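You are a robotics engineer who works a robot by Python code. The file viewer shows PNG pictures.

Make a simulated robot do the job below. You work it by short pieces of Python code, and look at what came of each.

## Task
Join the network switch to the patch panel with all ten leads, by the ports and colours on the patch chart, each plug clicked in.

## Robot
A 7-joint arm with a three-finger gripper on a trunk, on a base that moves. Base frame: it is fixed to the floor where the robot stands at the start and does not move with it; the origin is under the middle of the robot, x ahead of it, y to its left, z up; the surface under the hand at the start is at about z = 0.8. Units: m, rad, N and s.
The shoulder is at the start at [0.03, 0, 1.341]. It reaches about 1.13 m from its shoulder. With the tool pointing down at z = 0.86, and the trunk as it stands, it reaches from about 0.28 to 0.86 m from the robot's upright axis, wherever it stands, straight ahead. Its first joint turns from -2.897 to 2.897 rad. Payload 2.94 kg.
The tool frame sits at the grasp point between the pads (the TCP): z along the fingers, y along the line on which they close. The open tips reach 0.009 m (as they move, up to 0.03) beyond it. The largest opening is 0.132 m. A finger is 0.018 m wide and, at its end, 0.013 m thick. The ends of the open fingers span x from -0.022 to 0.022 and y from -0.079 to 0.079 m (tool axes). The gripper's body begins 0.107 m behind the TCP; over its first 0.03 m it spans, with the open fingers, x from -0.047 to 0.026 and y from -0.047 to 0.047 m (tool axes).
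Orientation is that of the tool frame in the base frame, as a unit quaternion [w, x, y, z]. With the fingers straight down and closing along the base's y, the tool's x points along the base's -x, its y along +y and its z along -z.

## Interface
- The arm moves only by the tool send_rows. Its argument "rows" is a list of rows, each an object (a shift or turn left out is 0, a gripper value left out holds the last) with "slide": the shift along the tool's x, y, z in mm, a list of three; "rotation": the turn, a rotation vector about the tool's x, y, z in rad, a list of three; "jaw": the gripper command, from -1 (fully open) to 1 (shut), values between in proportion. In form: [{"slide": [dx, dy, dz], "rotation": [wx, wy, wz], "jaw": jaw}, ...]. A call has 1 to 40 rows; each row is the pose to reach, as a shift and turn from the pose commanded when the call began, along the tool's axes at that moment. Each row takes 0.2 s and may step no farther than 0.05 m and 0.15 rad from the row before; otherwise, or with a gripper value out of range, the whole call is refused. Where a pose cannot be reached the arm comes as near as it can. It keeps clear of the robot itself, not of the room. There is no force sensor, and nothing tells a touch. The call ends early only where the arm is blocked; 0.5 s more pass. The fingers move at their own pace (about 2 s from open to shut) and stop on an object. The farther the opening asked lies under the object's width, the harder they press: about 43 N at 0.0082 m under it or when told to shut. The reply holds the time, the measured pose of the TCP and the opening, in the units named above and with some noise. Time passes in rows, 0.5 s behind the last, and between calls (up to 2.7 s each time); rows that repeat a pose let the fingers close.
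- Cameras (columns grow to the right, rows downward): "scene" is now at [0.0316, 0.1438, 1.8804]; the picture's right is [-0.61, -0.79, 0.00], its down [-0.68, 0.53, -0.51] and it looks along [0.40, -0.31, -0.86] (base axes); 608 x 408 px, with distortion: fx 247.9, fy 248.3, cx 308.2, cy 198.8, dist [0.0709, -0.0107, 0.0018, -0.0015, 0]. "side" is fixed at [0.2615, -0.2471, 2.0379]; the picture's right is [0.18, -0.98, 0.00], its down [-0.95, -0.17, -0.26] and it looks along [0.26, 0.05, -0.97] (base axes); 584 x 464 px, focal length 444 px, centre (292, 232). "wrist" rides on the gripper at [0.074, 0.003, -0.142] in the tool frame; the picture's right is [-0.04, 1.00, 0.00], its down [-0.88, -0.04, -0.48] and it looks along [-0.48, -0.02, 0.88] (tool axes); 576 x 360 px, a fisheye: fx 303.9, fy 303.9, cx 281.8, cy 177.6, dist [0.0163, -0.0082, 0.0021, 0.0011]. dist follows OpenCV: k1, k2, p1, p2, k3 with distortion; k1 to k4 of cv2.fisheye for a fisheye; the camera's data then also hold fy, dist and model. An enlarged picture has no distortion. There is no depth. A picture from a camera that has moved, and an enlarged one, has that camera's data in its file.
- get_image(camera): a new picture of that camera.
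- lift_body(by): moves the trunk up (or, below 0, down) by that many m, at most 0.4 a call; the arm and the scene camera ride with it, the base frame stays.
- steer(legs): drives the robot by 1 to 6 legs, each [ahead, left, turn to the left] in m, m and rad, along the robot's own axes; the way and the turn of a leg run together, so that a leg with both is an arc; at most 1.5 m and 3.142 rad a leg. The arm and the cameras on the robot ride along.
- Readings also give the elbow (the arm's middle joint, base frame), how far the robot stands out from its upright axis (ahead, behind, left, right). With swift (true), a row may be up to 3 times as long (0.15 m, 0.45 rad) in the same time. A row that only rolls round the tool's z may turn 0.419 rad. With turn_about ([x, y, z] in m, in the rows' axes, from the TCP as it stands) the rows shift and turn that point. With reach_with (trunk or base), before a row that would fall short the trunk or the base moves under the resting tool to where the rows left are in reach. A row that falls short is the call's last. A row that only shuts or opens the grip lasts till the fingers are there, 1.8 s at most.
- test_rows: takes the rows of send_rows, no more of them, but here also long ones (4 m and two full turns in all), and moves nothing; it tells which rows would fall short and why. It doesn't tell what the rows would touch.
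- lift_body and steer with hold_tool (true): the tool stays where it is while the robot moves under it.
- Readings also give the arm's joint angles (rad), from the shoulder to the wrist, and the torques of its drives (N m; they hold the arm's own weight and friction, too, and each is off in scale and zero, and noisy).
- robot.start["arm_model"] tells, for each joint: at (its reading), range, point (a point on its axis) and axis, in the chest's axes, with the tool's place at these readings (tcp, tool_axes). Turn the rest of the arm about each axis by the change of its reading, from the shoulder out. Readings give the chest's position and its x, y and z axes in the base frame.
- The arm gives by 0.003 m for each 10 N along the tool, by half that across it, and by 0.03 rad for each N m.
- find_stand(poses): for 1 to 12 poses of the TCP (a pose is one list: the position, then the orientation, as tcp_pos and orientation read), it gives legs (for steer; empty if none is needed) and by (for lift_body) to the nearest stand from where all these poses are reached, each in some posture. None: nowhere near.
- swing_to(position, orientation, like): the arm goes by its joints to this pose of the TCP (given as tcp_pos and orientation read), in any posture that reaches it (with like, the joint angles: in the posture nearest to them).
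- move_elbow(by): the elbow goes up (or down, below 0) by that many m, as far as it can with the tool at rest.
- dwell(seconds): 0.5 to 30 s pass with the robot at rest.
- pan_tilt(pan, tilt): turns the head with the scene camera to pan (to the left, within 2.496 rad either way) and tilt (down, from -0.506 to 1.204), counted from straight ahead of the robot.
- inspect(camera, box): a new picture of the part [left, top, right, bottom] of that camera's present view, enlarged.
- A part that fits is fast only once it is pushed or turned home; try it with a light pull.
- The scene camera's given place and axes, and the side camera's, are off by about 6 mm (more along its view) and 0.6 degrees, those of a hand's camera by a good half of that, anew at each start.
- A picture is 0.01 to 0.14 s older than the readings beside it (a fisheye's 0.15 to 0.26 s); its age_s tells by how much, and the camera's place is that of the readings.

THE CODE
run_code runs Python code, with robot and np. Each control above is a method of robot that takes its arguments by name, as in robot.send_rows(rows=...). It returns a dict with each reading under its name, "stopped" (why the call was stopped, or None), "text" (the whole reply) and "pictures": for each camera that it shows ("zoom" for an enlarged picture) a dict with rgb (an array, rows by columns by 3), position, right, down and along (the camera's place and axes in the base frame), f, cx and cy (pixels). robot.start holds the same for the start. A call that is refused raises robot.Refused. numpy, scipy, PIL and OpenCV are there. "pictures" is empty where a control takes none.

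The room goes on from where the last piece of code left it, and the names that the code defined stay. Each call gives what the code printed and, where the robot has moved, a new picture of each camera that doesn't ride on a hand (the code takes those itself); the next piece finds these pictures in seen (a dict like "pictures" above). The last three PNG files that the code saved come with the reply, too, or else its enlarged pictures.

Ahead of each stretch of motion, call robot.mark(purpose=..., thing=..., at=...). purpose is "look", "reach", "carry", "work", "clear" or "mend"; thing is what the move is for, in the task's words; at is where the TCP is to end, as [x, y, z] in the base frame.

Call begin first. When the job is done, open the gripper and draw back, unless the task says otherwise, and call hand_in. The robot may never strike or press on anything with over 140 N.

Request:
begin()

```text
The code runs in /workdir/runs/start0.
t: 0.0
tcp_pos: [0.3892, -0.3619, 1.1887]
orientation: [-0.001, 0.0, 1.0, 0.001]
grip_width: 0.1319
joint angles: [0.789, 0.084, 0.543, 1.726, 0.002, 0.787, -0.791]
joint torques: [-0.41, -14.94, -28.08, -12.48, 0.12, 0.03, -0.23]
elbow: [0.1606, -0.1314, 1.7216]
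trunk travel left (down, up): [-0.404, 0.136]
robot x, y, heading: [-0.003, 0.0022, -0.001]
stands out: [0.456, 0.27, 0.27, 0.45]
chest position: [0.0049, -0.0016, 1.3391]
chest axes: [[1.0, 0.0, -0.003], [0.0, 1.0, 0.0016], [0.003, -0.0016, 1.0]]
head pan, tilt: [-0.658, 1.033]
at 0 s; pictures: scene, side
```

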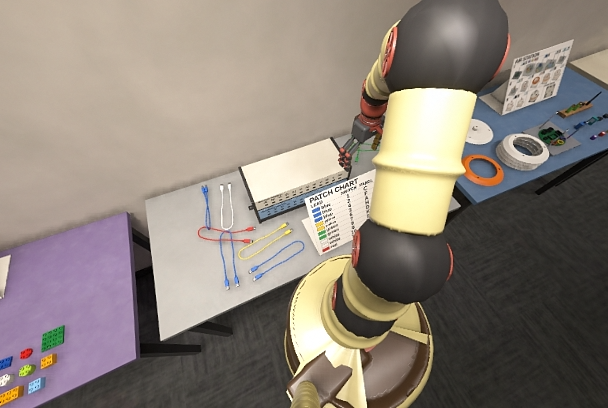

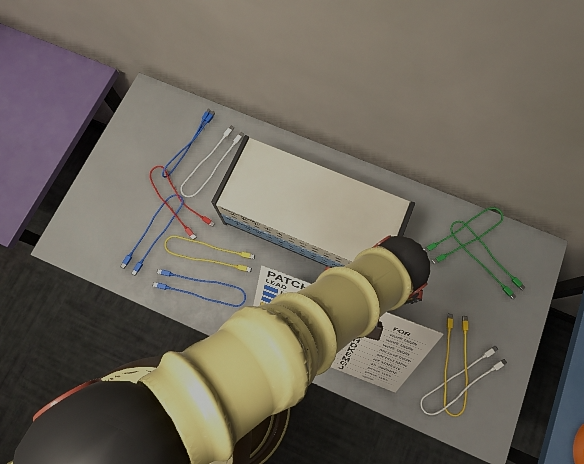

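```python
import json
print(robot.start.keys())
for k,v in robot.start.items():
    if k not in('pictures','text'): print(k,v)
for c,p in robot.start['pictures'].items():
    print(c,{k:v for k,v in p.items() if k!='rgb'})
r=robot.inspect(camera='scene',box=[290,160,400,270])
r=robot.inspect(camera='scene',box=[230,130,370,240])
r=robot.inspect(camera='side',box=[240,250,450,410])
```

```text
dict_keys(['stopped', 'text', 't', 'tcp_pos', 'orientation', 'grip_width', 'joint angles', 'joint torques', 'elbow', 'trunk travel left (down, up)', 'robot x, y, heading', 'stands out', 'chest position', 'chest axes', 'head pan, tilt', 'pictures', 'arm_model'])
stopped None
t 0.0
tcp_pos [0.3892, -0.3619, 1.1887]
orientation [-0.001, 0.0, 1.0, 0.001]
grip_width 0.1319
joint angles [0.789, 0.084, 0.543, 1.726, 0.002, 0.787, -0.791]
joint torques [-0.41, -14.94, -28.08, -12.48, 0.12, 0.03, -0.23]
elbow [0.1606, -0.1314, 1.7216]
trunk travel left (down, up) [-0.404, 0.136]
robot x, y, heading [-0.003, 0.0022, -0.001]
stands out [0.456, 0.27, 0.27, 0.45]
chest position [0.0049, -0.0016, 1.3391]
chest axes [[1.0, 0.0, -0.003], [0.0, 1.0, 0.0016], [0.003, -0.0016, 1.0]]
head pan, tilt [-0.658, 1.033]
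arm_model {'at': [0.78976, 0.08343, 0.5435, 1.72543, 0.00122, 0.78714, -0.79063], 'range': [[-2.86234, 2.86234], [-1.46608, 2.05949], [-0.45379, 1.65806], [0.03491, 2.56563], [-2.86234, 2.86234], [-2.00713, 2.00713], [-3.00197, 3.00197]], 'point': [[0.0265, 0.0019, -0.1768], [0.0259, 0.0022, 0.0012], [0.0384, -0.0107, 0.224], [0.154, -0.1275, 0.3812], [0.2408, -0.215, 0.3181], [0.3816, -0.3568, 0.121], [0.382, -0.357, 0.051]], 'axis': [[0.003, -0.0016, -1.0], [0.7102, 0.704, 0.001], [0.7102, 0.704, 0.001], [0.7102, 0.704, 0.001], [0.5018, -0.5051, -0.7022], [0.7108, 0.7034, 0.0019], [0.0051, -0.0023, -1.0]], 'slides': [False, False, False, False, False, False, False], 'tcp': [0.383, -0.3574, -0.147], 'tool_axes': [[-1.0, 0.0, -0.0051], [0.0, 1.0, -0.0023], [0.0051, -0.0023, -1.0]]}
scene {'position': array([0.0316, 0.1438, 1.8804]), 'right': array([-6.109e-01, -7.917e-01,  6.000e-04]), 'down': array([-0.6813,  0.5254, -0.5097]), 'along': array([ 0.4032, -0.3118, -0.8603]), 'f': 247.9, 'cx': 308.2, 'cy': 198.8, 'fy': 248.3, 'dist': array([ 0.0709, -0.0107,  0.0018, -0.0015,  0.    ]), 'model': 'radial', 'age_s': 0.039}
wrist {'position': array([ 0.3171, -0.3581,  1.3296]), 'right': array([ 4.370e-02,  9.991e-01, -3.000e-04]), 'down': array([ 0.8799, -0.0385,  0.4736]), 'along': array([ 0.4732, -0.0209, -0.8807]), 'f': 303.9, 'cx': 281.8, 'cy': 177.6, 'fy': 303.9, 'dist': array([ 0.0163, -0.0082,  0.0021,  0.0011]), 'model': 'fisheye', 'age_s': 0.225}
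side {'position': array([ 0.2615, -0.2471,  2.0379]), 'right': array([ 0.1764, -0.9843,  0.    ]), 'down': array([-0.9504, -0.1703, -0.2603]), 'along': array([ 0.2562,  0.0459, -0.9655]), 'f': 444.5, 'cx': 292.0, 'cy': 232.0, 'age_s': 0.044}
at 0 s; pictures: 002_zoom.png, 003_zoom.png, 004_zoom.png
```

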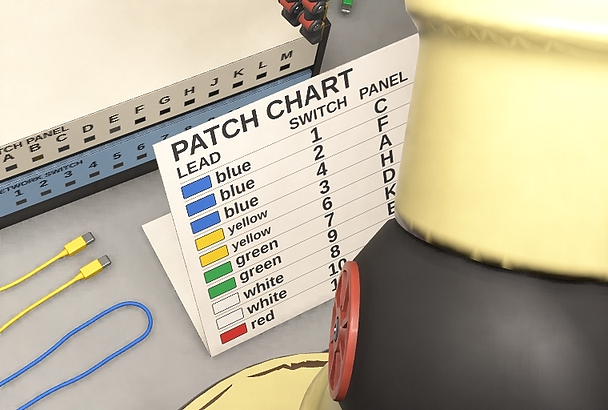

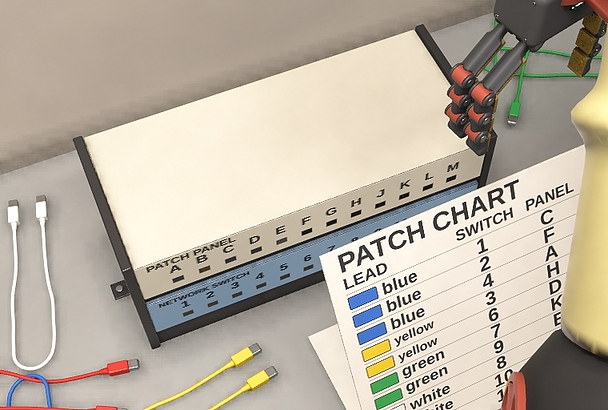

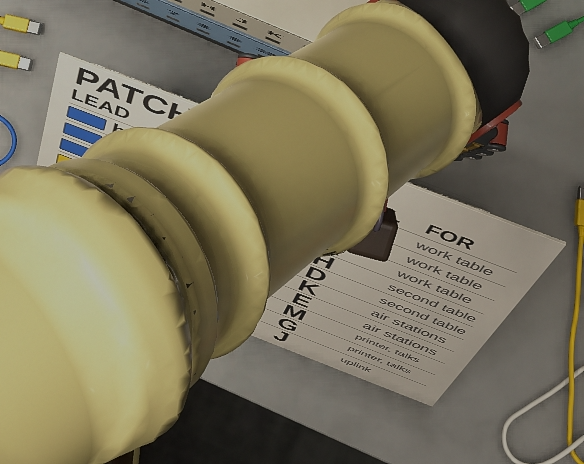

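```python
from PIL import Image
import cv2
def save(p,name,scale=1):
    im=Image.fromarray(p['rgb'].astype(np.uint8))
    if scale!=1: im=im.resize((int(im.width*scale),int(im.height*scale)),Image.LANCZOS)
    im.save(name)
r=robot.get_image(camera='wrist'); w0=r['pictures']['wrist']; save(w0,'w0.png',2)
r=robot.inspect(camera='side',box=[100,95,280,315]); save(r['pictures']['zoom'],'a.png',2)
r=robot.inspect(camera='side',box=[400,190,560,430]); save(r['pictures']['zoom'],'b.png',2)
print({k:v for k,v in r['pictures']['zoom'].items() if k!='rgb'}, r['pictures']['zoom']['rgb'].shape)
```

```text
{'position': array([ 0.2615, -0.2471,  2.0379]), 'right': array([ 0.1764, -0.9843,  0.    ]), 'down': array([-0.9504, -0.1703, -0.2603]), 'along': array([ 0.2562,  0.0459, -0.9655]), 'f': 859.3, 'cx': 19.5, 'cy': 81.2, 'age_s': 0.044} (464, 584, 3)
at 0 s; pictures: w0.png, a.png, b.png
```

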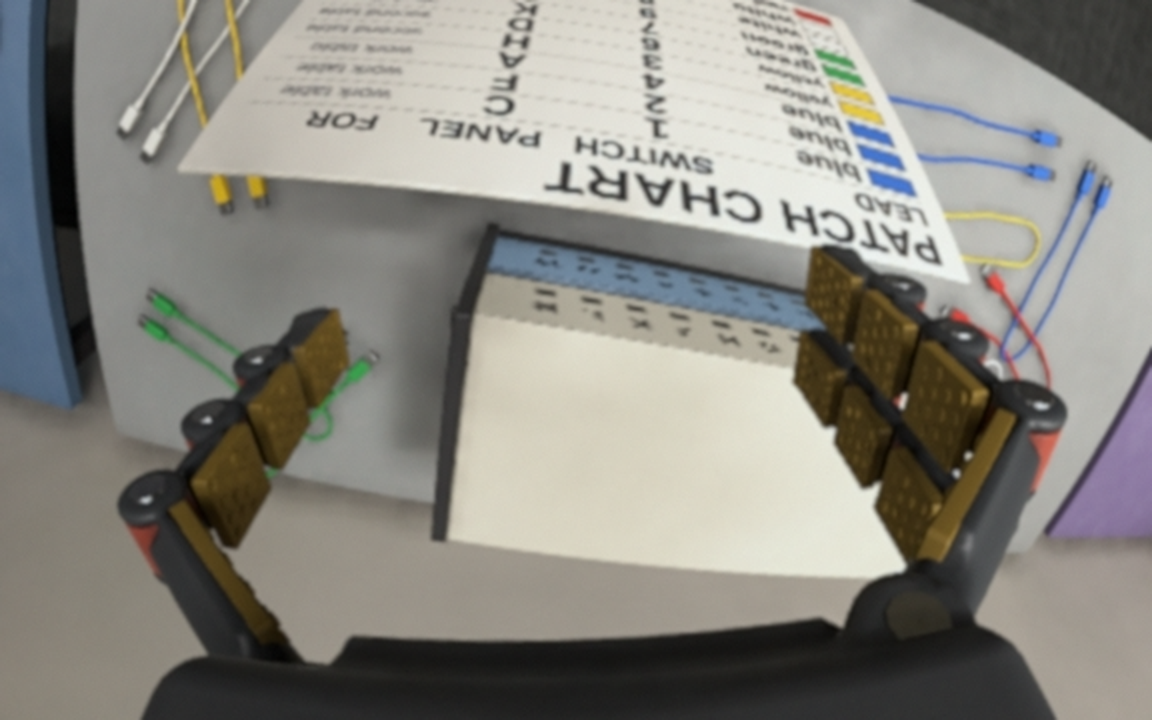

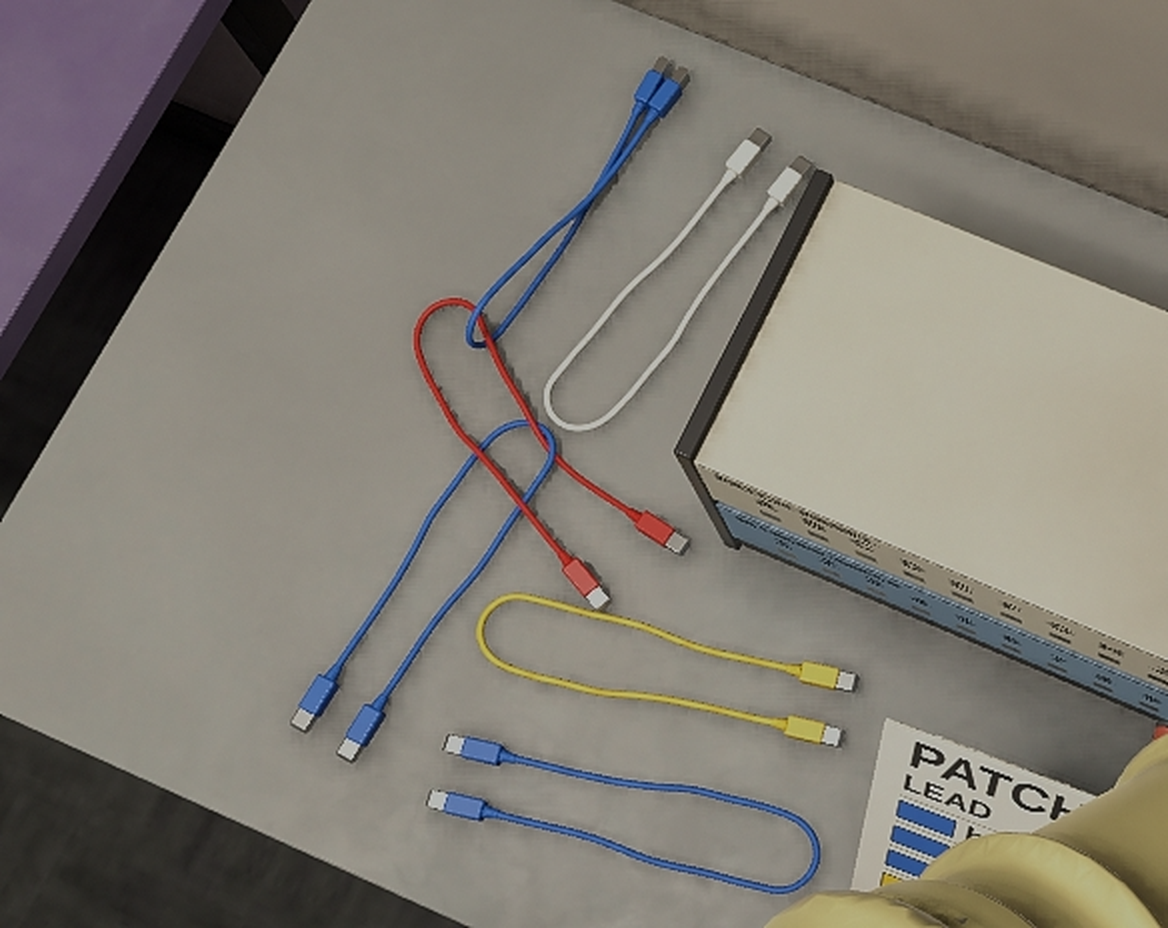

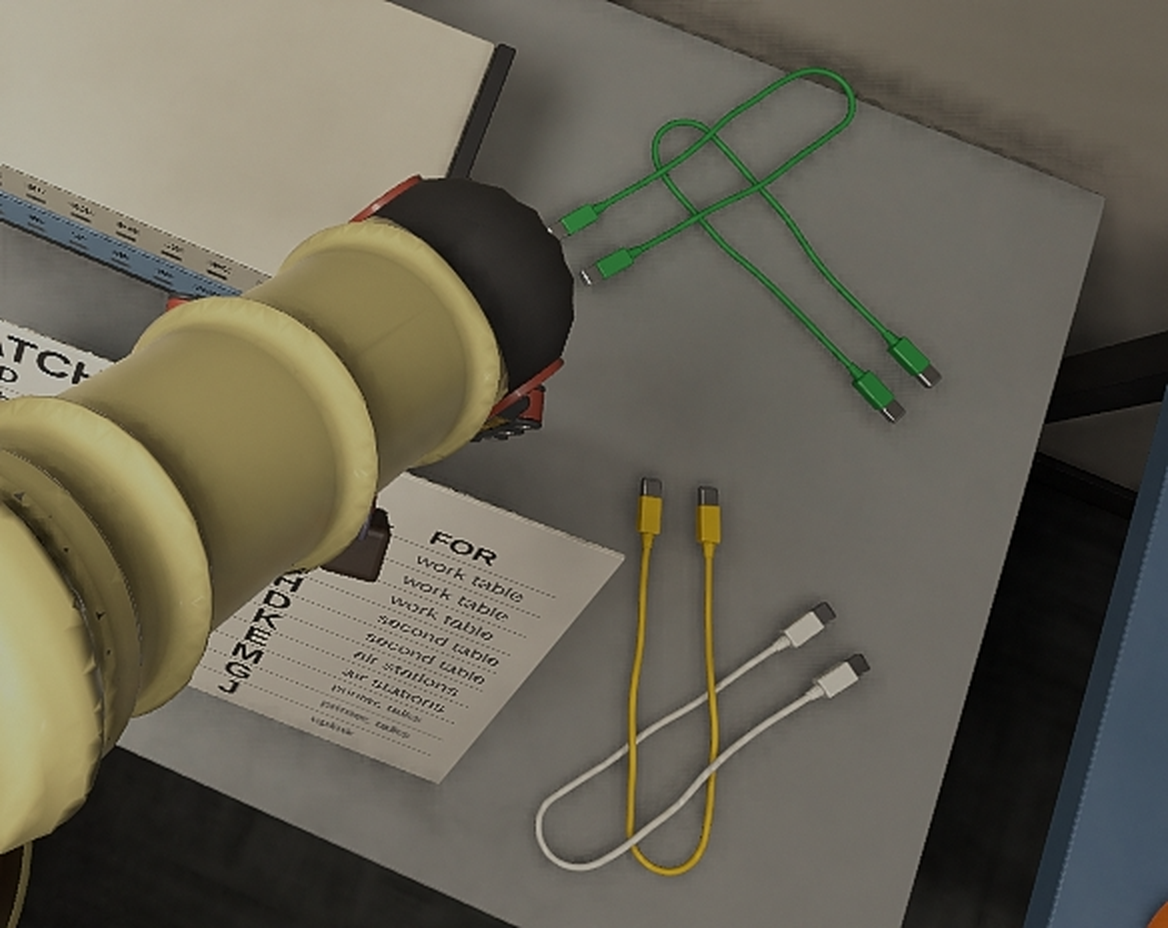

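```python
from scipy.spatial.transform import Rotation as Rot
from scipy.optimize import least_squares
np.set_printoptions(precision=4,suppress=True,linewidth=160)
def camR(p):
    M=np.array([p['right'],p['down'],p['along']],float)
    U,_,Vt=np.linalg.svd(M); return U@Vt
def ray(p,uv):
    u,v=uv; fx=p['f']; fy=p.get('fy',fx)
    if p.get('model')=='fisheye':
        K=np.array([[fx,0,p['cx']],[0,fy,p['cy']],[0,0,1.]])
        xy=cv2.fisheye.undistortPoints(np.array([[[u,v]]],float),K,np.array(p['dist'],float))[0,0]
    elif p.get('model')=='radial':
        K=np.array([[fx,0,p['cx']],[0,fy,p['cy']],[0,0,1.]])
        xy=cv2.undistortPoints(np.array([[[u,v]]],float),K,np.array(p['dist'],float))[0,0]
    else: xy=[(u-p['cx'])/fx,(v-p['cy'])/fy]
    d=camR(p).T@np.array([xy[0],xy[1],1.]); return np.array(p['position'],float),d/np.linalg.norm(d)
def proj(p,X):
    X=np.atleast_2d(np.array(X,float)); c=(X-np.array(p['position']))@camR(p).T
    fx=p['f']; fy=p.get('fy',fx)
    x=c[:,0]/c[:,2]; y=c[:,1]/c[:,2]
    if p.get('model')=='fisheye':
        rr=np.hypot(c[:,0],c[:,1])+1e-12; th=np.arctan2(rr,c[:,2]); k=p['dist']
        td=th*(1+k[0]*th**2+k[1]*th**4+k[2]*th**6+k[3]*th**8); x=c[:,0]/rr*td; y=c[:,1]/rr*td
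    elif p.get('model')=='radial':
        k1,k2,p1,p2,k3=p['dist']; r2=x*x+y*y; s=1+k1*r2+k2*r2**2+k3*r2**3
        x,y=x*s+2*p1*x*y+p2*(r2+2*x*x), y*s+p1*(r2+2*y*y)+2*p2*x*y
    return np.c_[x*fx+p['cx'],y*fy+p['cy']]
def onz(p,uv,z):
    o,d=ray(p,uv); return o+d*(z-o[2])/d[2]
def tri(obs):
    A=np.zeros((3,3));b=np.zeros(3);rs=[]
    for p,uv in obs:
        o,d=ray(p,uv);M=np.eye(3)-np.outer(d,d);A+=M;b+=M@o;rs.append((o,M))
    X=np.linalg.solve(A,b); return X,[float(np.linalg.norm(M@(X-o))) for o,M in rs]
def zoom(cam,box,name=None,scale=1):
    p=robot.inspect(camera=cam,box=[int(b) for b in box])['pictures']['zoom']
    if name: save(p,name,scale)
    return p
S0=robot.start['pictures']['side']; C0=robot.start['pictures']['scene']
zs1=zoom('side',[200,180,297,257],'a.png',2)
zc1=zoom('scene',[235,165,336,233],'b.png',2)
zc2=zoom('scene',[290,175,391,263],'c.png',2)
for z in (zs1,zc1,zc2): print({k:v for k,v in z.items() if k!='rgb'})
```

```text
{'position': array([ 0.2615, -0.2471,  2.0379]), 'right': array([ 0.1764, -0.9843,  0.    ]), 'down': array([-0.9504, -0.1703, -0.2603]), 'along': array([ 0.2562,  0.0459, -0.9655]), 'f': 2675.9, 'cx': 553.9, 'cy': 313.3, 'age_s': 0.044}
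{'position': array([0.0316, 0.1438, 1.8804]), 'right': array([-0.6109, -0.7917,  0.0006]), 'down': array([-0.6813,  0.5254, -0.5097]), 'along': array([ 0.4032, -0.3118, -0.8603]), 'f': 1499.4, 'cx': 439.6, 'cy': 203.7, 'age_s': 0.039}
{'position': array([0.0316, 0.1438, 1.8804]), 'right': array([-0.6109, -0.7917,  0.0006]), 'down': array([-0.6813,  0.5254, -0.5097]), 'along': array([ 0.4032, -0.3118, -0.8603]), 'f': 1161.3, 'cx': 153.7, 'cy': 111.0, 'age_s': 0.039}
at 0 s; pictures: a.png, b.png, c.png
```

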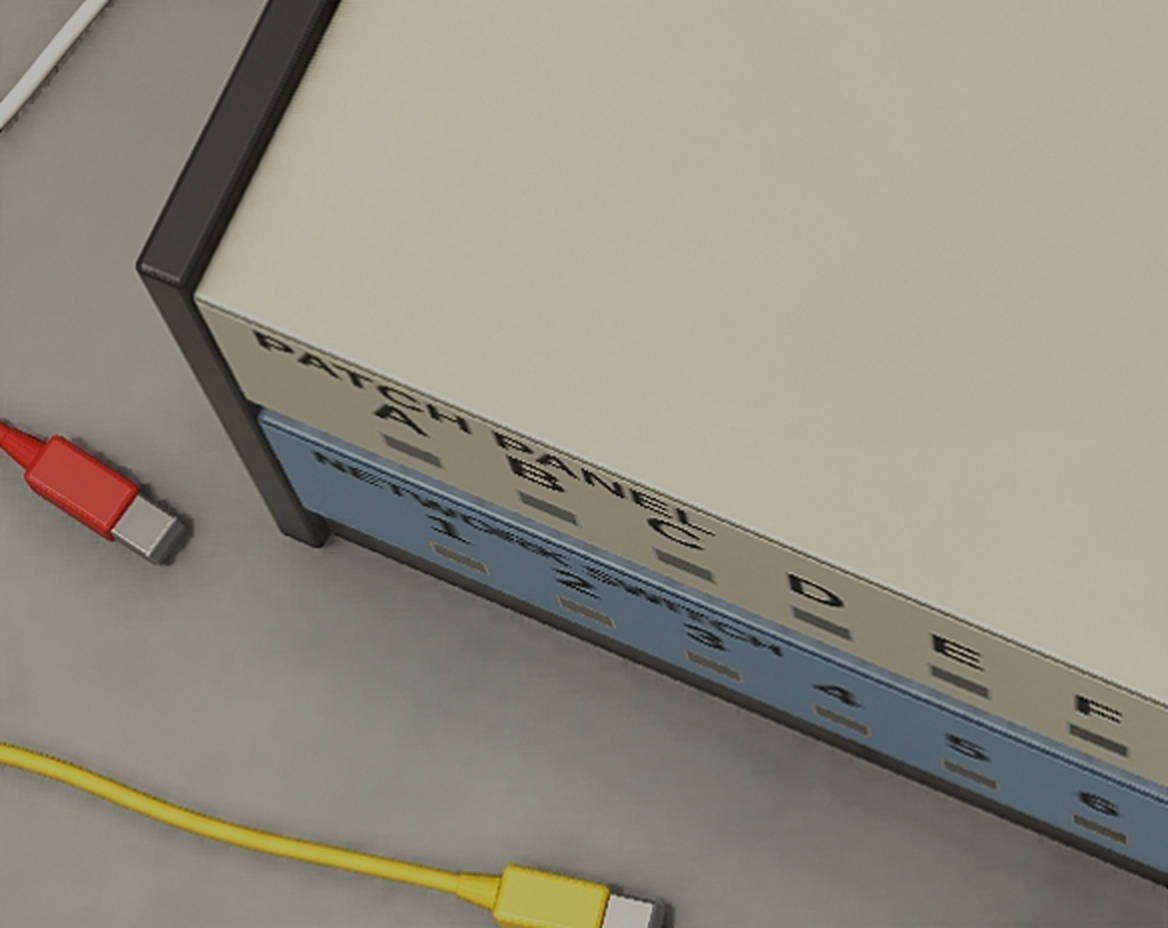

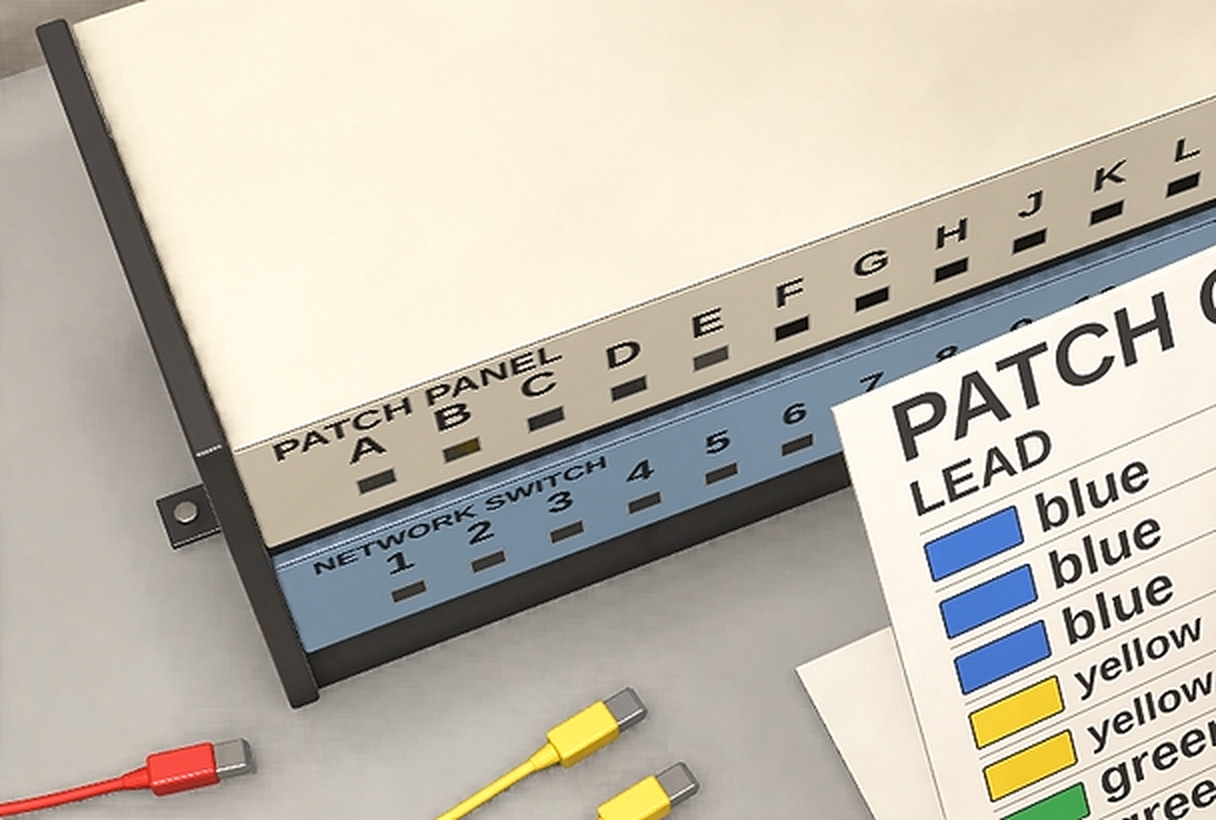

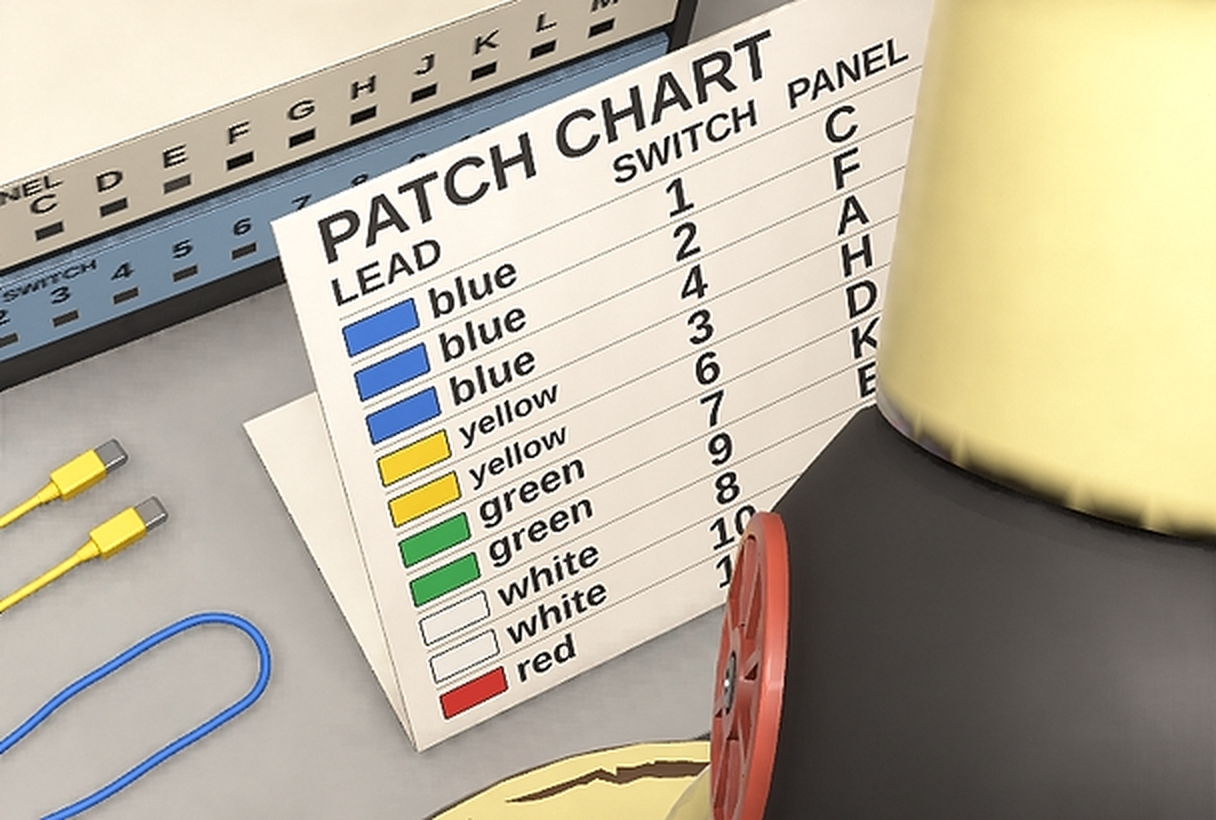

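```python
h=lambda u,v:(u/2,v/2)
pairs={'A':((412,451),(377,482)),'B':((548,509),(462,449)),'C':((684,565),(546,418)),'D':((821,623),(629,387)),'E':((959,682),(711,357)),'F':((1098,740),(792,327)),
'1':((459,558),(408,591)),'2':((586,611),(488,561)),'3':((713,665),(567,531)),'4':((842,720),(644,502)),'5':((970,774),(721,473)),'6':((1099,829),(797,444)),
'topcorner':((197,297),(235,451)),'redtip':((165,540),(249,753)),'foot':((322,545),(318,697))}
for k,(a,b) in pairs.items():
    print(k,*tri([(zs1,h(*a)),(zc1,h(*b))]))
print('chart TL',tri([(S0,(261,266)),(zc2,h(272,222))]))
print('chart BL',onz(zc2,h(418,750),0.8),'base back left',onz(zc2,h(244,424),0.8))
print('chart BR',onz(S0,(395.5,392),0.8))
for uv in [(138,73),(32,253),(567,241),(513,464)]: print('table',onz(S0,uv,0.8))
```

```text
A [ 0.5693 -0.0383  0.9211] [0.0009652420545196742, 0.0009652420545197646]
B [ 0.5613 -0.0703  0.9224] [0.0010056404724451229, 0.001005640472445069]
C [ 0.5537 -0.1021  0.9224] [0.0014327427344037974, 0.0014327427344040158]
D [ 0.5458 -0.134   0.9229] [0.0016661859217735118, 0.001666185921773535]
E [ 0.538  -0.1658  0.9229] [0.0018719995818793054, 0.0018719995818791807]
F [ 0.5303 -0.1977  0.9229] [0.0021748402437250015, 0.002174840243724953]
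1 [ 0.57   -0.0381  0.8329] [0.0010064113811268118, 0.0010064113811268096]
2 [ 0.5623 -0.0701  0.8328] [0.0014098397667034503, 0.001409839766703462]
3 [ 0.5543 -0.1021  0.8334] [0.0017334234162151231, 0.001733423416215075]
4 [ 0.5468 -0.134   0.8326] [0.0017683568585683837, 0.0017683568585684399]
5 [ 0.539  -0.1659  0.833 ] [0.0021593692058295114, 0.002159369205829364]
6 [ 0.531  -0.1977  0.8336] [0.0024134455606275654, 0.0024134455606277016]
topcorner [0.5805 0.0038 0.9728] [0.0004159212362563164, 0.00041592123625644445]
redtip [0.5753 0.0428 0.7796] [0.0012100137976441474, 0.0012100137976441957]
foot [0.5832 0.0066 0.7713] [0.0008943905726396968, 0.0008943905726397664]
chart TL (array([ 0.4324, -0.1458,  1.0471]), [0.0014200922113620684, 0.0014200922113619106])
chart BL [ 0.2742 -0.1108  0.8   ] base back left [ 0.4623 -0.1482  0.8   ]
chart BR [ 0.2091 -0.5329  0.8   ]
table [1.0207 0.3884 0.8   ]
table [0.3984 0.5297 0.8   ]
table [ 0.7028 -0.9695  0.8   ]
table [ 0.0905 -0.8455  0.8   ]
at 0 s; pictures: none, as the robot has not moved
```

```python
zg=zoom('scene',[315,100,416,175],'a.png',2)
zw=zoom('wrist',[220,100,412,220],'b.png',2)
zp=zoom('side',[175,200,272,277],'c.png',2)
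print({k:v for k,v in zw.items() if k!='rgb'})
```

```text
{'position': array([ 0.3171, -0.3581,  1.3296]), 'right': array([ 0.0437,  0.9991, -0.0003]), 'down': array([ 0.8799, -0.0385,  0.4736]), 'along': array([ 0.4732, -0.0209, -0.8807]), 'f': 851.6, 'cx': 179.0, 'cy': 342.4, 'age_s': 0.225}
at 0 s; pictures: a.png, b.png, c.png
```

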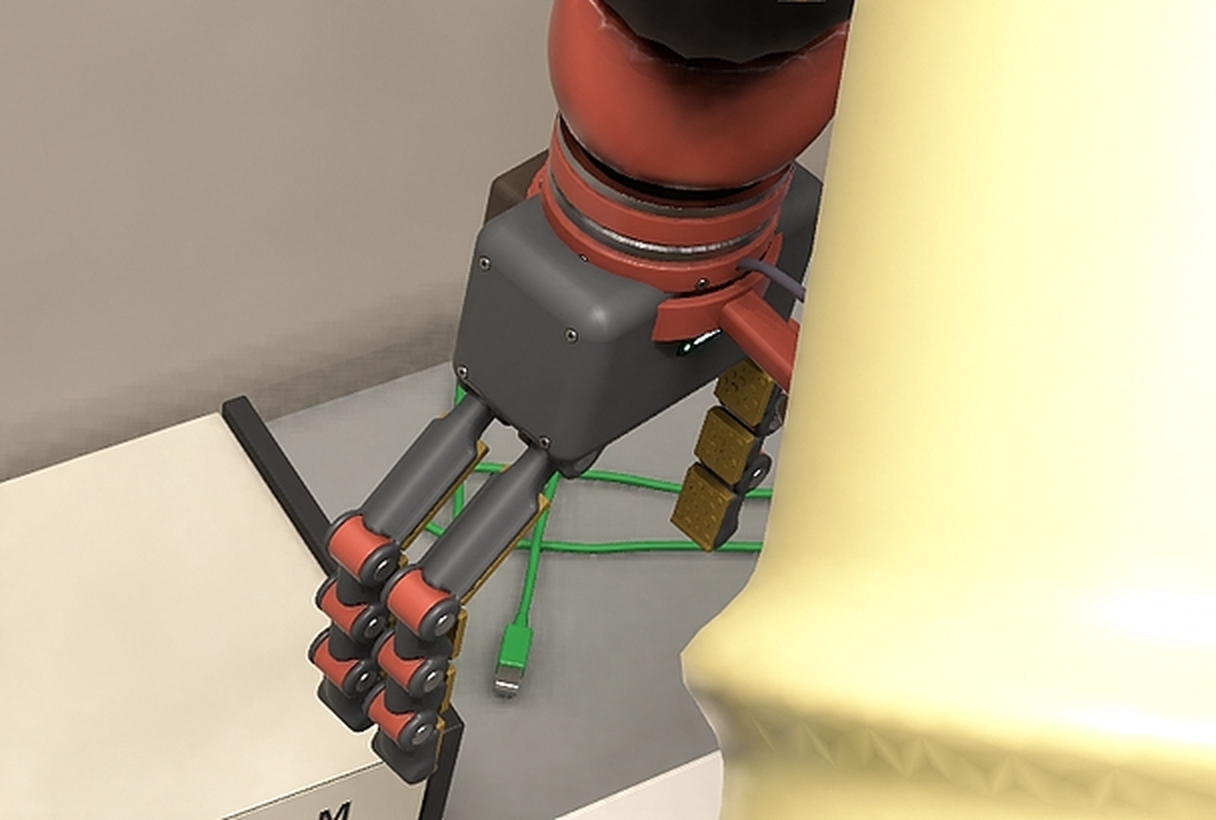

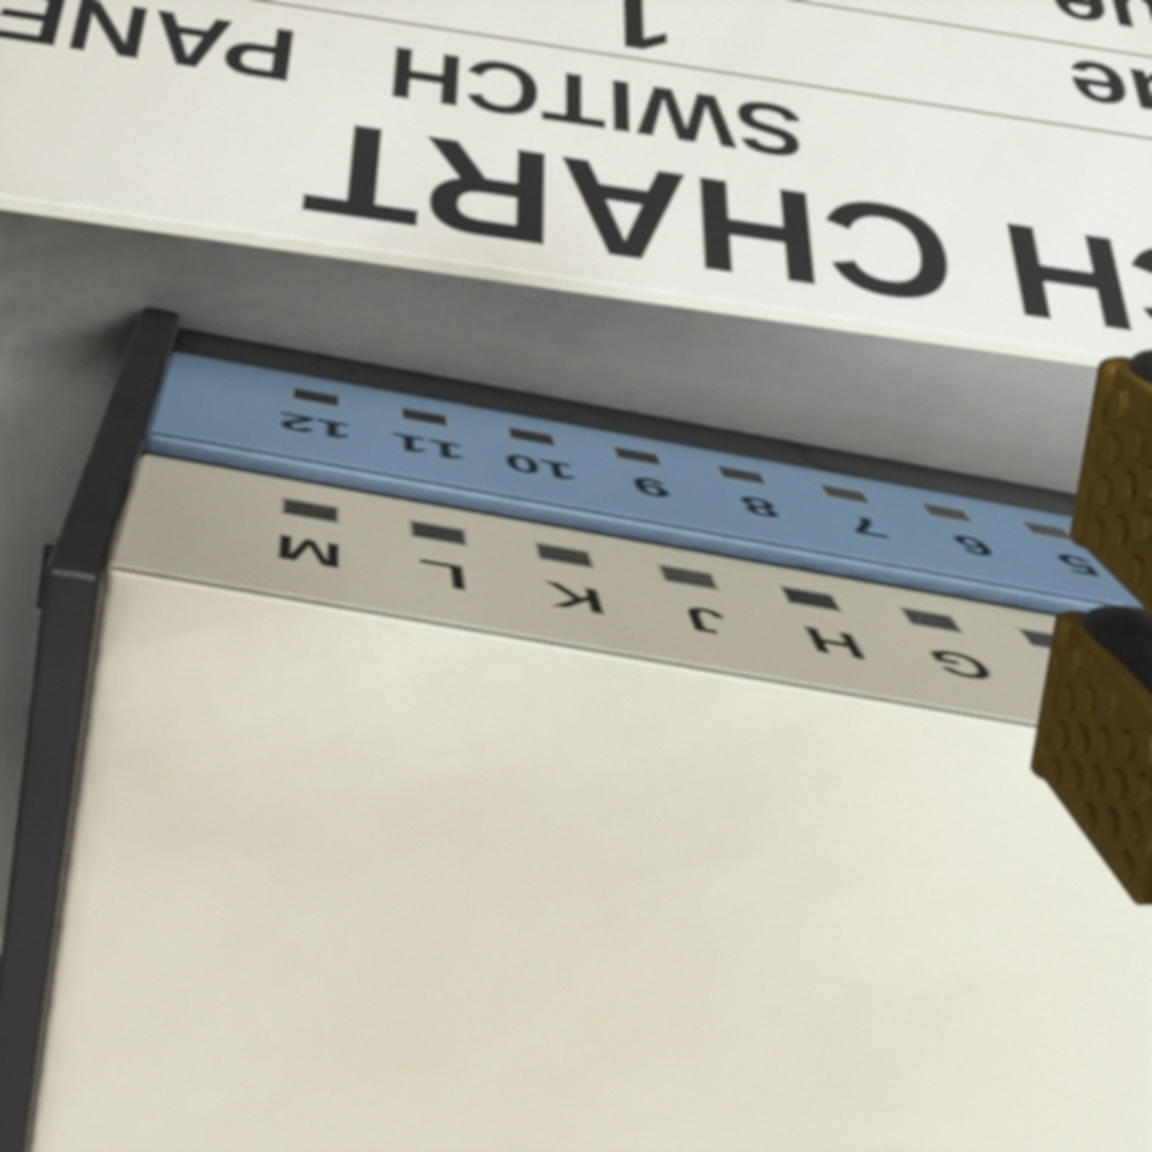

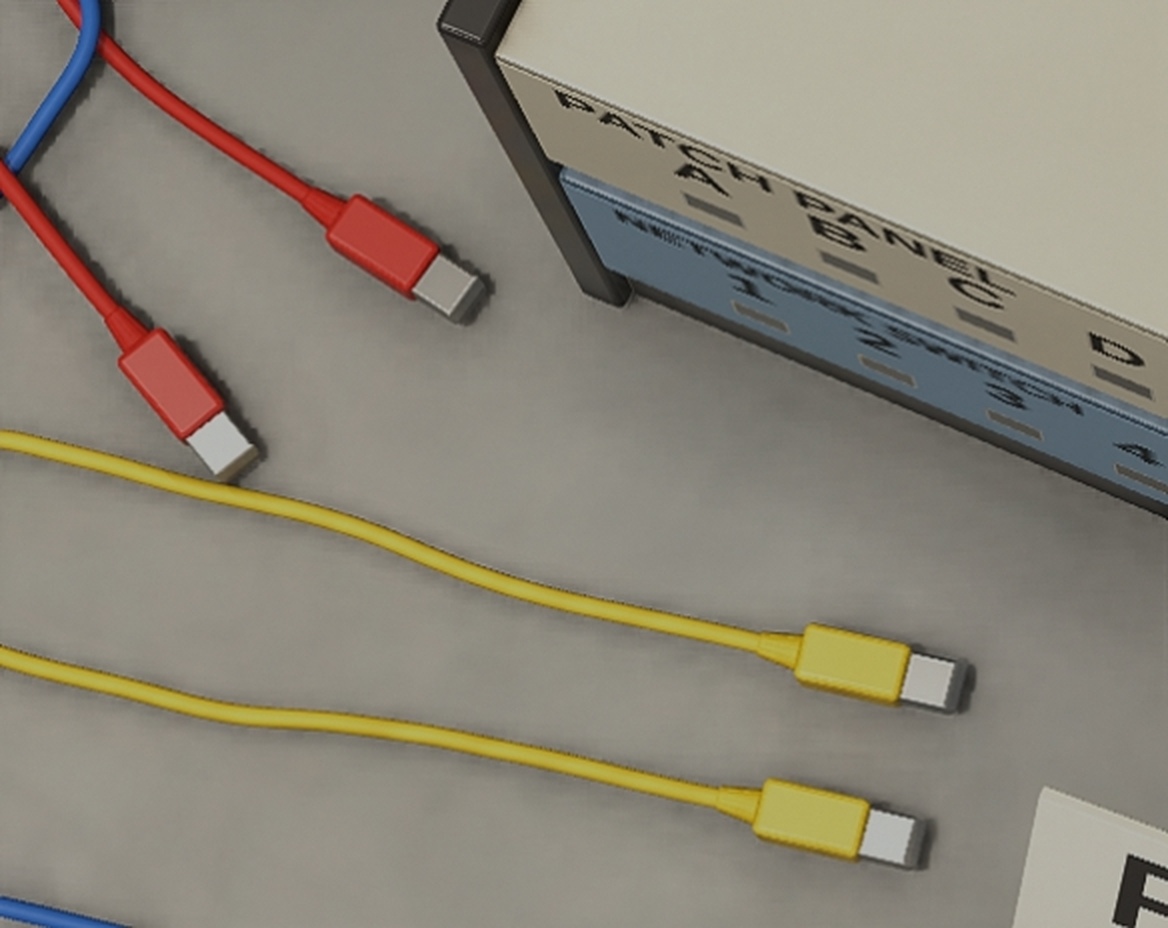

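```python
for i in range(5):
    r=robot.get_image(camera='wrist'); p=r['pictures']['wrist']
    print(r.get('t'),r.get('tcp_pos'),r.get('orientation'),p['position'],p['along'],p['right'])
print(r['text'])
zw1=zoom('wrist',[60,40,180,160],'a.png',1.5)
zw2=zoom('wrist',[430,70,560,200],'b.png',1.5)
zs2=zoom('side',[370,290,467,400],'c.png',2)
```

```text
None None None [ 0.3171 -0.3581  1.3296] [ 0.4732 -0.0209 -0.8807] [ 0.0437  0.9991 -0.0003]
None None None [ 0.3171 -0.3581  1.3296] [ 0.4732 -0.0209 -0.8807] [ 0.0437  0.9991 -0.0003]
None None None [ 0.3171 -0.3581  1.3296] [ 0.4732 -0.0209 -0.8807] [ 0.0437  0.9991 -0.0003]
None None None [ 0.3171 -0.3581  1.3296] [ 0.4732 -0.0209 -0.8807] [ 0.0437  0.9991 -0.0003]
None None None [ 0.3171 -0.3581  1.3296] [ 0.4732 -0.0209 -0.8807] [ 0.0437  0.9991 -0.0003]
taken
at 0 s; pictures: a.png, b.png, c.png
```

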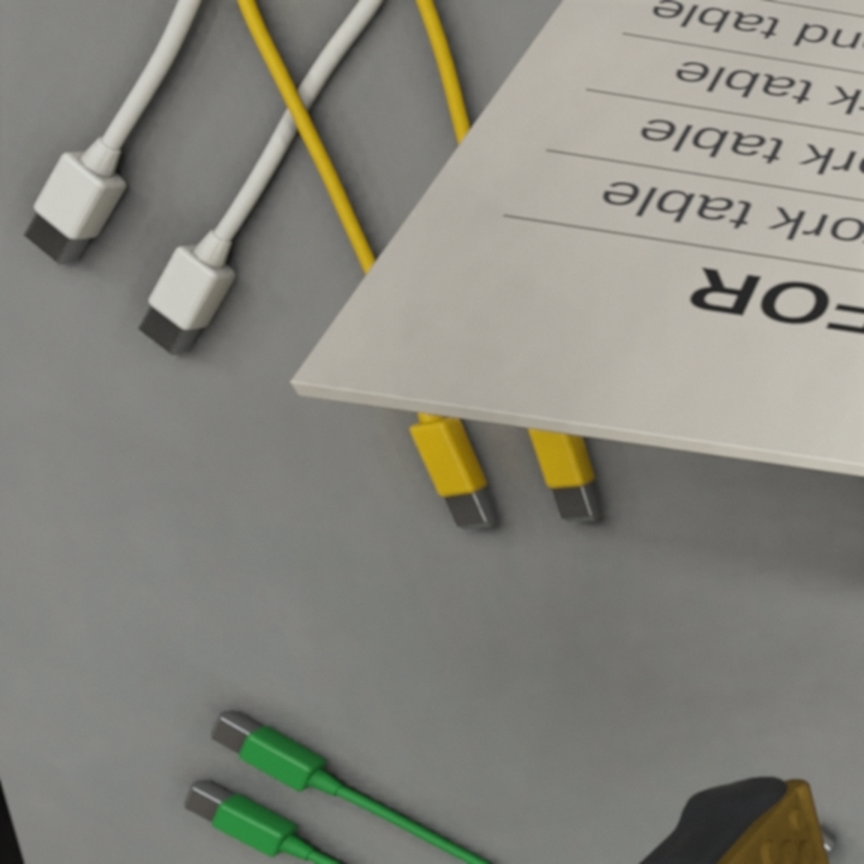

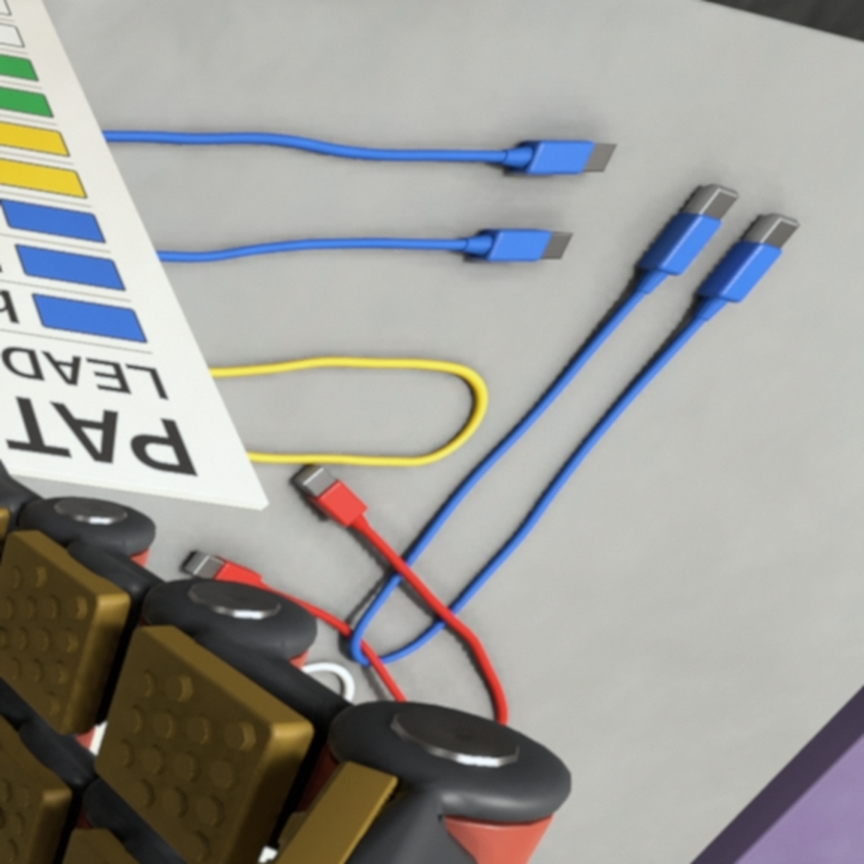

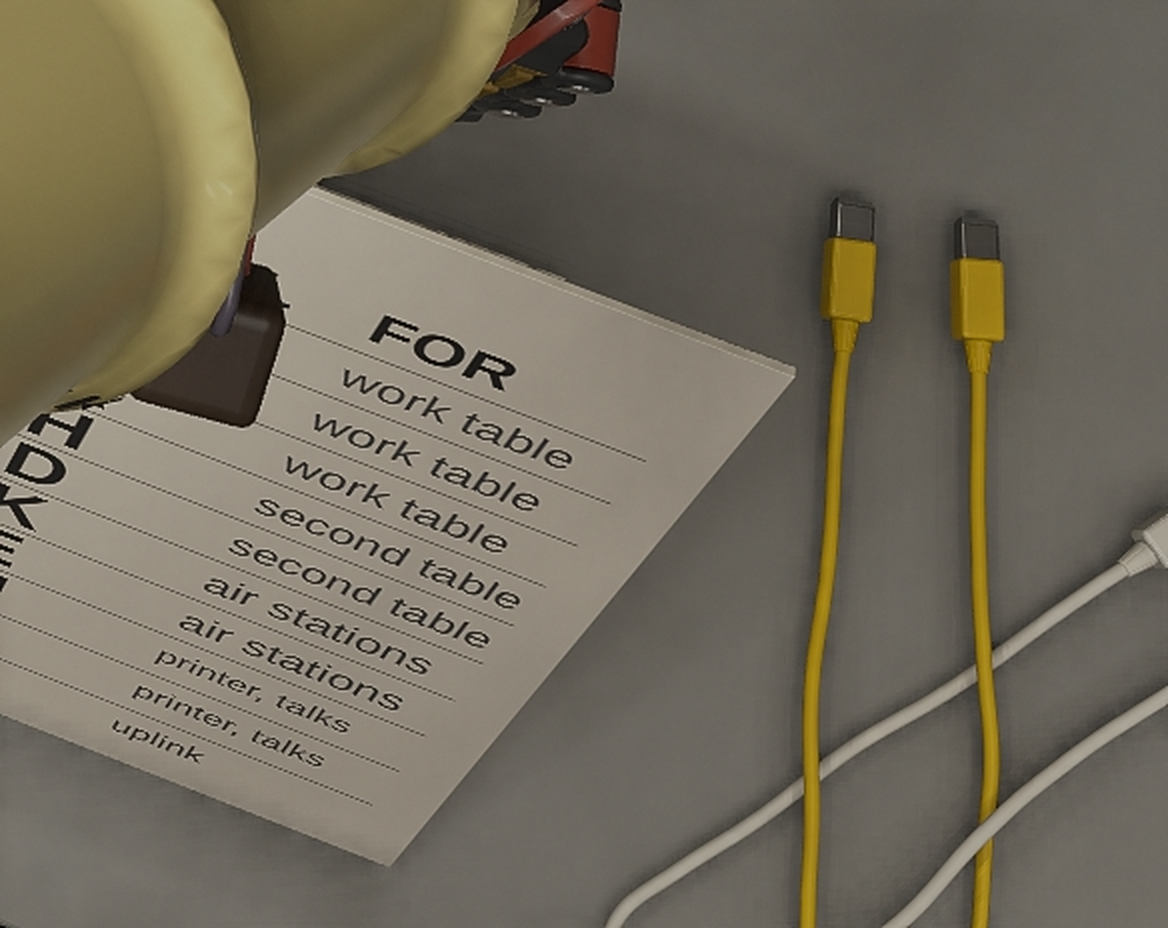

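```python
LET='ABCDEFGHJKLM'
CAL={'wrist':np.zeros(6),'side':np.zeros(6),'scene':np.zeros(6)}
def corr(p,d):
    R=camR(p); q=dict(p); R2=Rot.from_rotvec(d[3:]).as_matrix()@R
    q['position']=np.array(p['position'])+R.T@d[:3]; q['right'],q['down'],q['along']=R2; return q
def portidx(n):
    n=str(n)
    return (LET.index(n),1) if n in LET else (int(n)-1,0)
def portX(n,rk):
    i,row=portidx(n); x,y,yaw,zl,zu,pitch=rk[:6]
    t=np.array([np.sin(yaw),-np.cos(yaw),0]); return np.array([x,y,zu if row else zl])+t*pitch*i
OBS=[] # (cam,pic,name,uv,sigma_px)
for k,(a,b) in pairs.items():
    if k in('redtip','foot'): continue
    OBS.append(('side',zs1,k,h(*a),1.0)); OBS.append(('scene',zc1,k,h(*b),1.0))
for k,b in {'G':(872,298),'H':(951,270),'J':(1029,241),'K':(1106,213),'L':(1183,185)}.items(): OBS.append(('scene',zc1,k,h(*b),1.0))
OBS.append(('scene',zc2,'M',h(601,26),1.0))
for k,b in {'12':(316,397),'11':(424,417),'10':(531,437),'9':(637,456),'8':(742,475),'7':(845,494),'6':(947,513),'M':(310,511),'L':(438,533),'K':(564,555),'J':(689,577),'H':(811,599),'G':(932,620)}.items(): OBS.append(('wrist',zw,k,h(*b),1.0))
g=lambda u,v:(u/1.5,v/1.5)
OBS+= [('wrist',zw1,'cTR',g(291,382),1),('side',zs2,'cTR',h(793,377),1),
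('wrist',zw2,'cTL',g(268,503),1.5),('scene',zc2,'cTL',h(272,223),1),('side',zp,'cTL',h(1041,797),1.5),
('wrist',zw1,'y1',g(461,493),1.5),('side',zs2,'y1',h(978,260),1.5),('wrist',zw1,'y2',g(570,485),1.5),('side',zs2,'y2',h(852,240),1.5),
('wrist',zw2,'r1',g(327,485),2),('side',zp,'r1',h(203,424),1.5),
('side',zp,'r2',h(426,273),1.5),('scene',zc1,'r2',h(214,755),1.5),
('side',zp,'yl1',h(905,675),1.5),('scene',zc1,'yl1',h(610,711),1.5)]
def BA(OBS,rk0,verbose=True):
    free=sorted({o[2] for o in OBS if not(o[2] in list(LET) or o[2].isdigit())})
    X0=[tri([(o[1],o[3]) for o in OBS if o[2]==f])[0] for f in free]
    x0=np.r_[rk0,CAL['wrist'],CAL['side'],CAL['scene'],np.ravel(X0)]
    def un(x): return x[:6],{'wrist':x[6:12],'side':x[12:18],'scene':x[18:24]},dict(zip(free,x[24:].reshape(-1,3)))
    def res(x):
        rk,cal,P=un(x); r=[]
        for cam,p,n,uv,s in OBS:
            X=P[n] if n in P else portX(n,rk)
            r+=list((proj(corr(p,cal[cam]),X)[0]-uv)/s)
        r+=list(cal['wrist']/np.r_[[.002]*3,[.004]*3])
        for c in('side','scene'): r+=list(cal[c]/np.r_[.004,.004,.008,[.007]*3])
        return np.array(r)
    s=least_squares(res,x0,x_scale=0.01); rk,cal,P=un(s.x)
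    sd=np.sqrt(np.diag(np.linalg.inv(s.jac.T@s.jac)))
    if verbose: print('rms',np.sqrt(np.mean(s.fun**2)),'rk',rk,'sd',sd[:6]); print(cal); print(P)
    return rk,cal,P
RK,CAL,P=BA(OBS,[0.57,-0.038,-0.24,0.835,0.925,0.033])
def rackframe():
    yaw=RK[2]; n=np.array([np.cos(yaw),np.sin(yaw),0]); t=np.array([np.sin(yaw),-np.cos(yaw),0]); return np.array([RK[0],RK[1],0]),n,t
def torack(X):
    o,n,t=rackframe(); X=np.array(X); return np.array([(X-o)@t,-(X-o)@n,X[2]])
for k,v in P.items(): print(k,torack(v))
```

```text
rms 0.3241002236595655 rk [ 0.5587 -0.0339 -0.2349  0.8565  0.942   0.0321] sd [0.0031 0.003  0.0034 0.005  0.0043 0.0003]
{'wrist': array([-0.0011,  0.0001, -0.0002,  0.0003, -0.0025, -0.0031]), 'side': array([-0.0049, -0.0009, -0.0035,  0.0048,  0.003 , -0.0038]), 'scene': array([ 0.0002,  0.0005,  0.0076, -0.002 ,  0.0031,  0.0079])}
{'cTL': array([ 0.4256, -0.14  ,  1.0624]), 'cTR': array([ 0.3467, -0.5533,  1.0609]), 'r1': array([0.5232, 0.102 , 0.8017]), 'r2': array([0.5678, 0.056 , 0.8088]), 'topcorner': array([0.5705, 0.0075, 0.9903]), 'y1': array([ 0.4157, -0.689 ,  0.808 ]), 'y2': array([ 0.4152, -0.6493,  0.8056]), 'yl1': array([ 0.4913, -0.0765,  0.8083])}
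cTL [0.1341 0.1048 1.0624]
cTR [0.5545 0.0853 1.0609]
r1 [-0.1239  0.0661  0.8017]
r2 [-0.0896  0.012   0.8088]
topcorner [-0.043  -0.0018  0.9903]
y1 [ 0.6704 -0.0134  0.808 ]
y2 [ 0.6319 -0.0037  0.8056]
yl1 [0.0571 0.0556 0.8083]
at 0 s; pictures: none, as the robot has not moved
```

```python
ZT=0.798
def fromrack(u,v,z):
    o,n,t=rackframe(); return o+t*u-n*v+np.array([0,0,z])
def cc(p,cam): return corr(p,CAL[cam])
def ortho(pics,ur,vr,z,res=0.0005,grid=0.05):
    # top view in rack coords: u to right, v down
    us=np.arange(ur[0],ur[1],res); vs=np.arange(vr[0],vr[1],res); U,V=np.meshgrid(us,vs)
    o,n,t=rackframe(); X=o+U.reshape(-1,1)*t-V.reshape(-1,1)*n+np.array([0,0,z])
    out=np.zeros(U.shape+(3,),np.uint8)
    for p in pics:
        uv=proj(p,X).reshape(U.shape+(2,)).astype(np.float32)-0.5
        im=cv2.remap(p['rgb'].astype(np.uint8),uv[...,0],uv[...,1],cv2.INTER_CUBIC)
        H,W=p['rgb'].shape[:2]; m=(uv[...,0]>1)&(uv[...,0]<W-2)&(uv[...,1]>1)&(uv[...,1]<H-2)
        out[m]=im[m]
    if grid:
        ov=out.copy()
        for u in np.arange(np.ceil(ur[0]/grid)*grid,ur[1],grid):
            x=int(round((u-ur[0])/res)); cv2.line(ov,(x,0),(x,out.shape[0]),(0,255,255),1)
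        for v in np.arange(np.ceil(vr[0]/grid)*grid,vr[1],grid):
            y=int(round((v-vr[0])/res)); cv2.line(ov,(0,y),(out.shape[1],y),(0,255,255),1)
        out=cv2.addWeighted(ov,0.25,out,0.75,0)
        for u in np.arange(np.ceil(ur[0]/grid)*grid,ur[1],grid): cv2.putText(out,'%.2f'%u,(int((u-ur[0])/res)+2,12),0,0.4,(255,255,0),1)
        for v in np.arange(np.ceil(vr[0]/grid)*grid,vr[1],grid): cv2.putText(out,'%.2f'%v,(2,int((v-vr[0])/res)-2),0,0.4,(255,255,0),1)
    return out
def topview(ur,vr,name,z=None,res=0.0006,cam='side',tile=(130,103),grid=0.05):
    z=ZT+0.007 if z is None else z
    base=cc(robot.get_image(camera=cam)['pictures'][cam],cam)
    uv=proj(base,[fromrack(u,v,z) for u in np.linspace(*ur,4) for v in np.linspace(*vr,4)])
    H,W=base['rgb'].shape[:2]
    x0,y0=np.clip(uv.min(0)-2,0,[W,H]); x1,y1=np.clip(uv.max(0)+2,0,[W,H])
    pics=[base]
    nx=int(np.ceil((x1-x0)/(tile[0]-4))); ny=int(np.ceil((y1-y0)/(tile[1]-4)))
    for xa in np.linspace(x0,max(x0,x1-tile[0]),nx):
        for ya in np.linspace(y0,max(y0,y1-tile[1]),ny):
            pics.append(cc(zoom(cam,[xa,ya,min(W,xa+tile[0]),min(H,ya+tile[1])]),cam))
    im=ortho(pics,ur,vr,z,res,grid); Image.fromarray(im).save(name); return pics
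pl=topview((-0.4,0.2),(-0.38,0.33),'a.png')
pr=topview((0.35,0.95),(-0.38,0.33),'b.png')
```

```text
at 0 s; pictures: a.png, b.png
```

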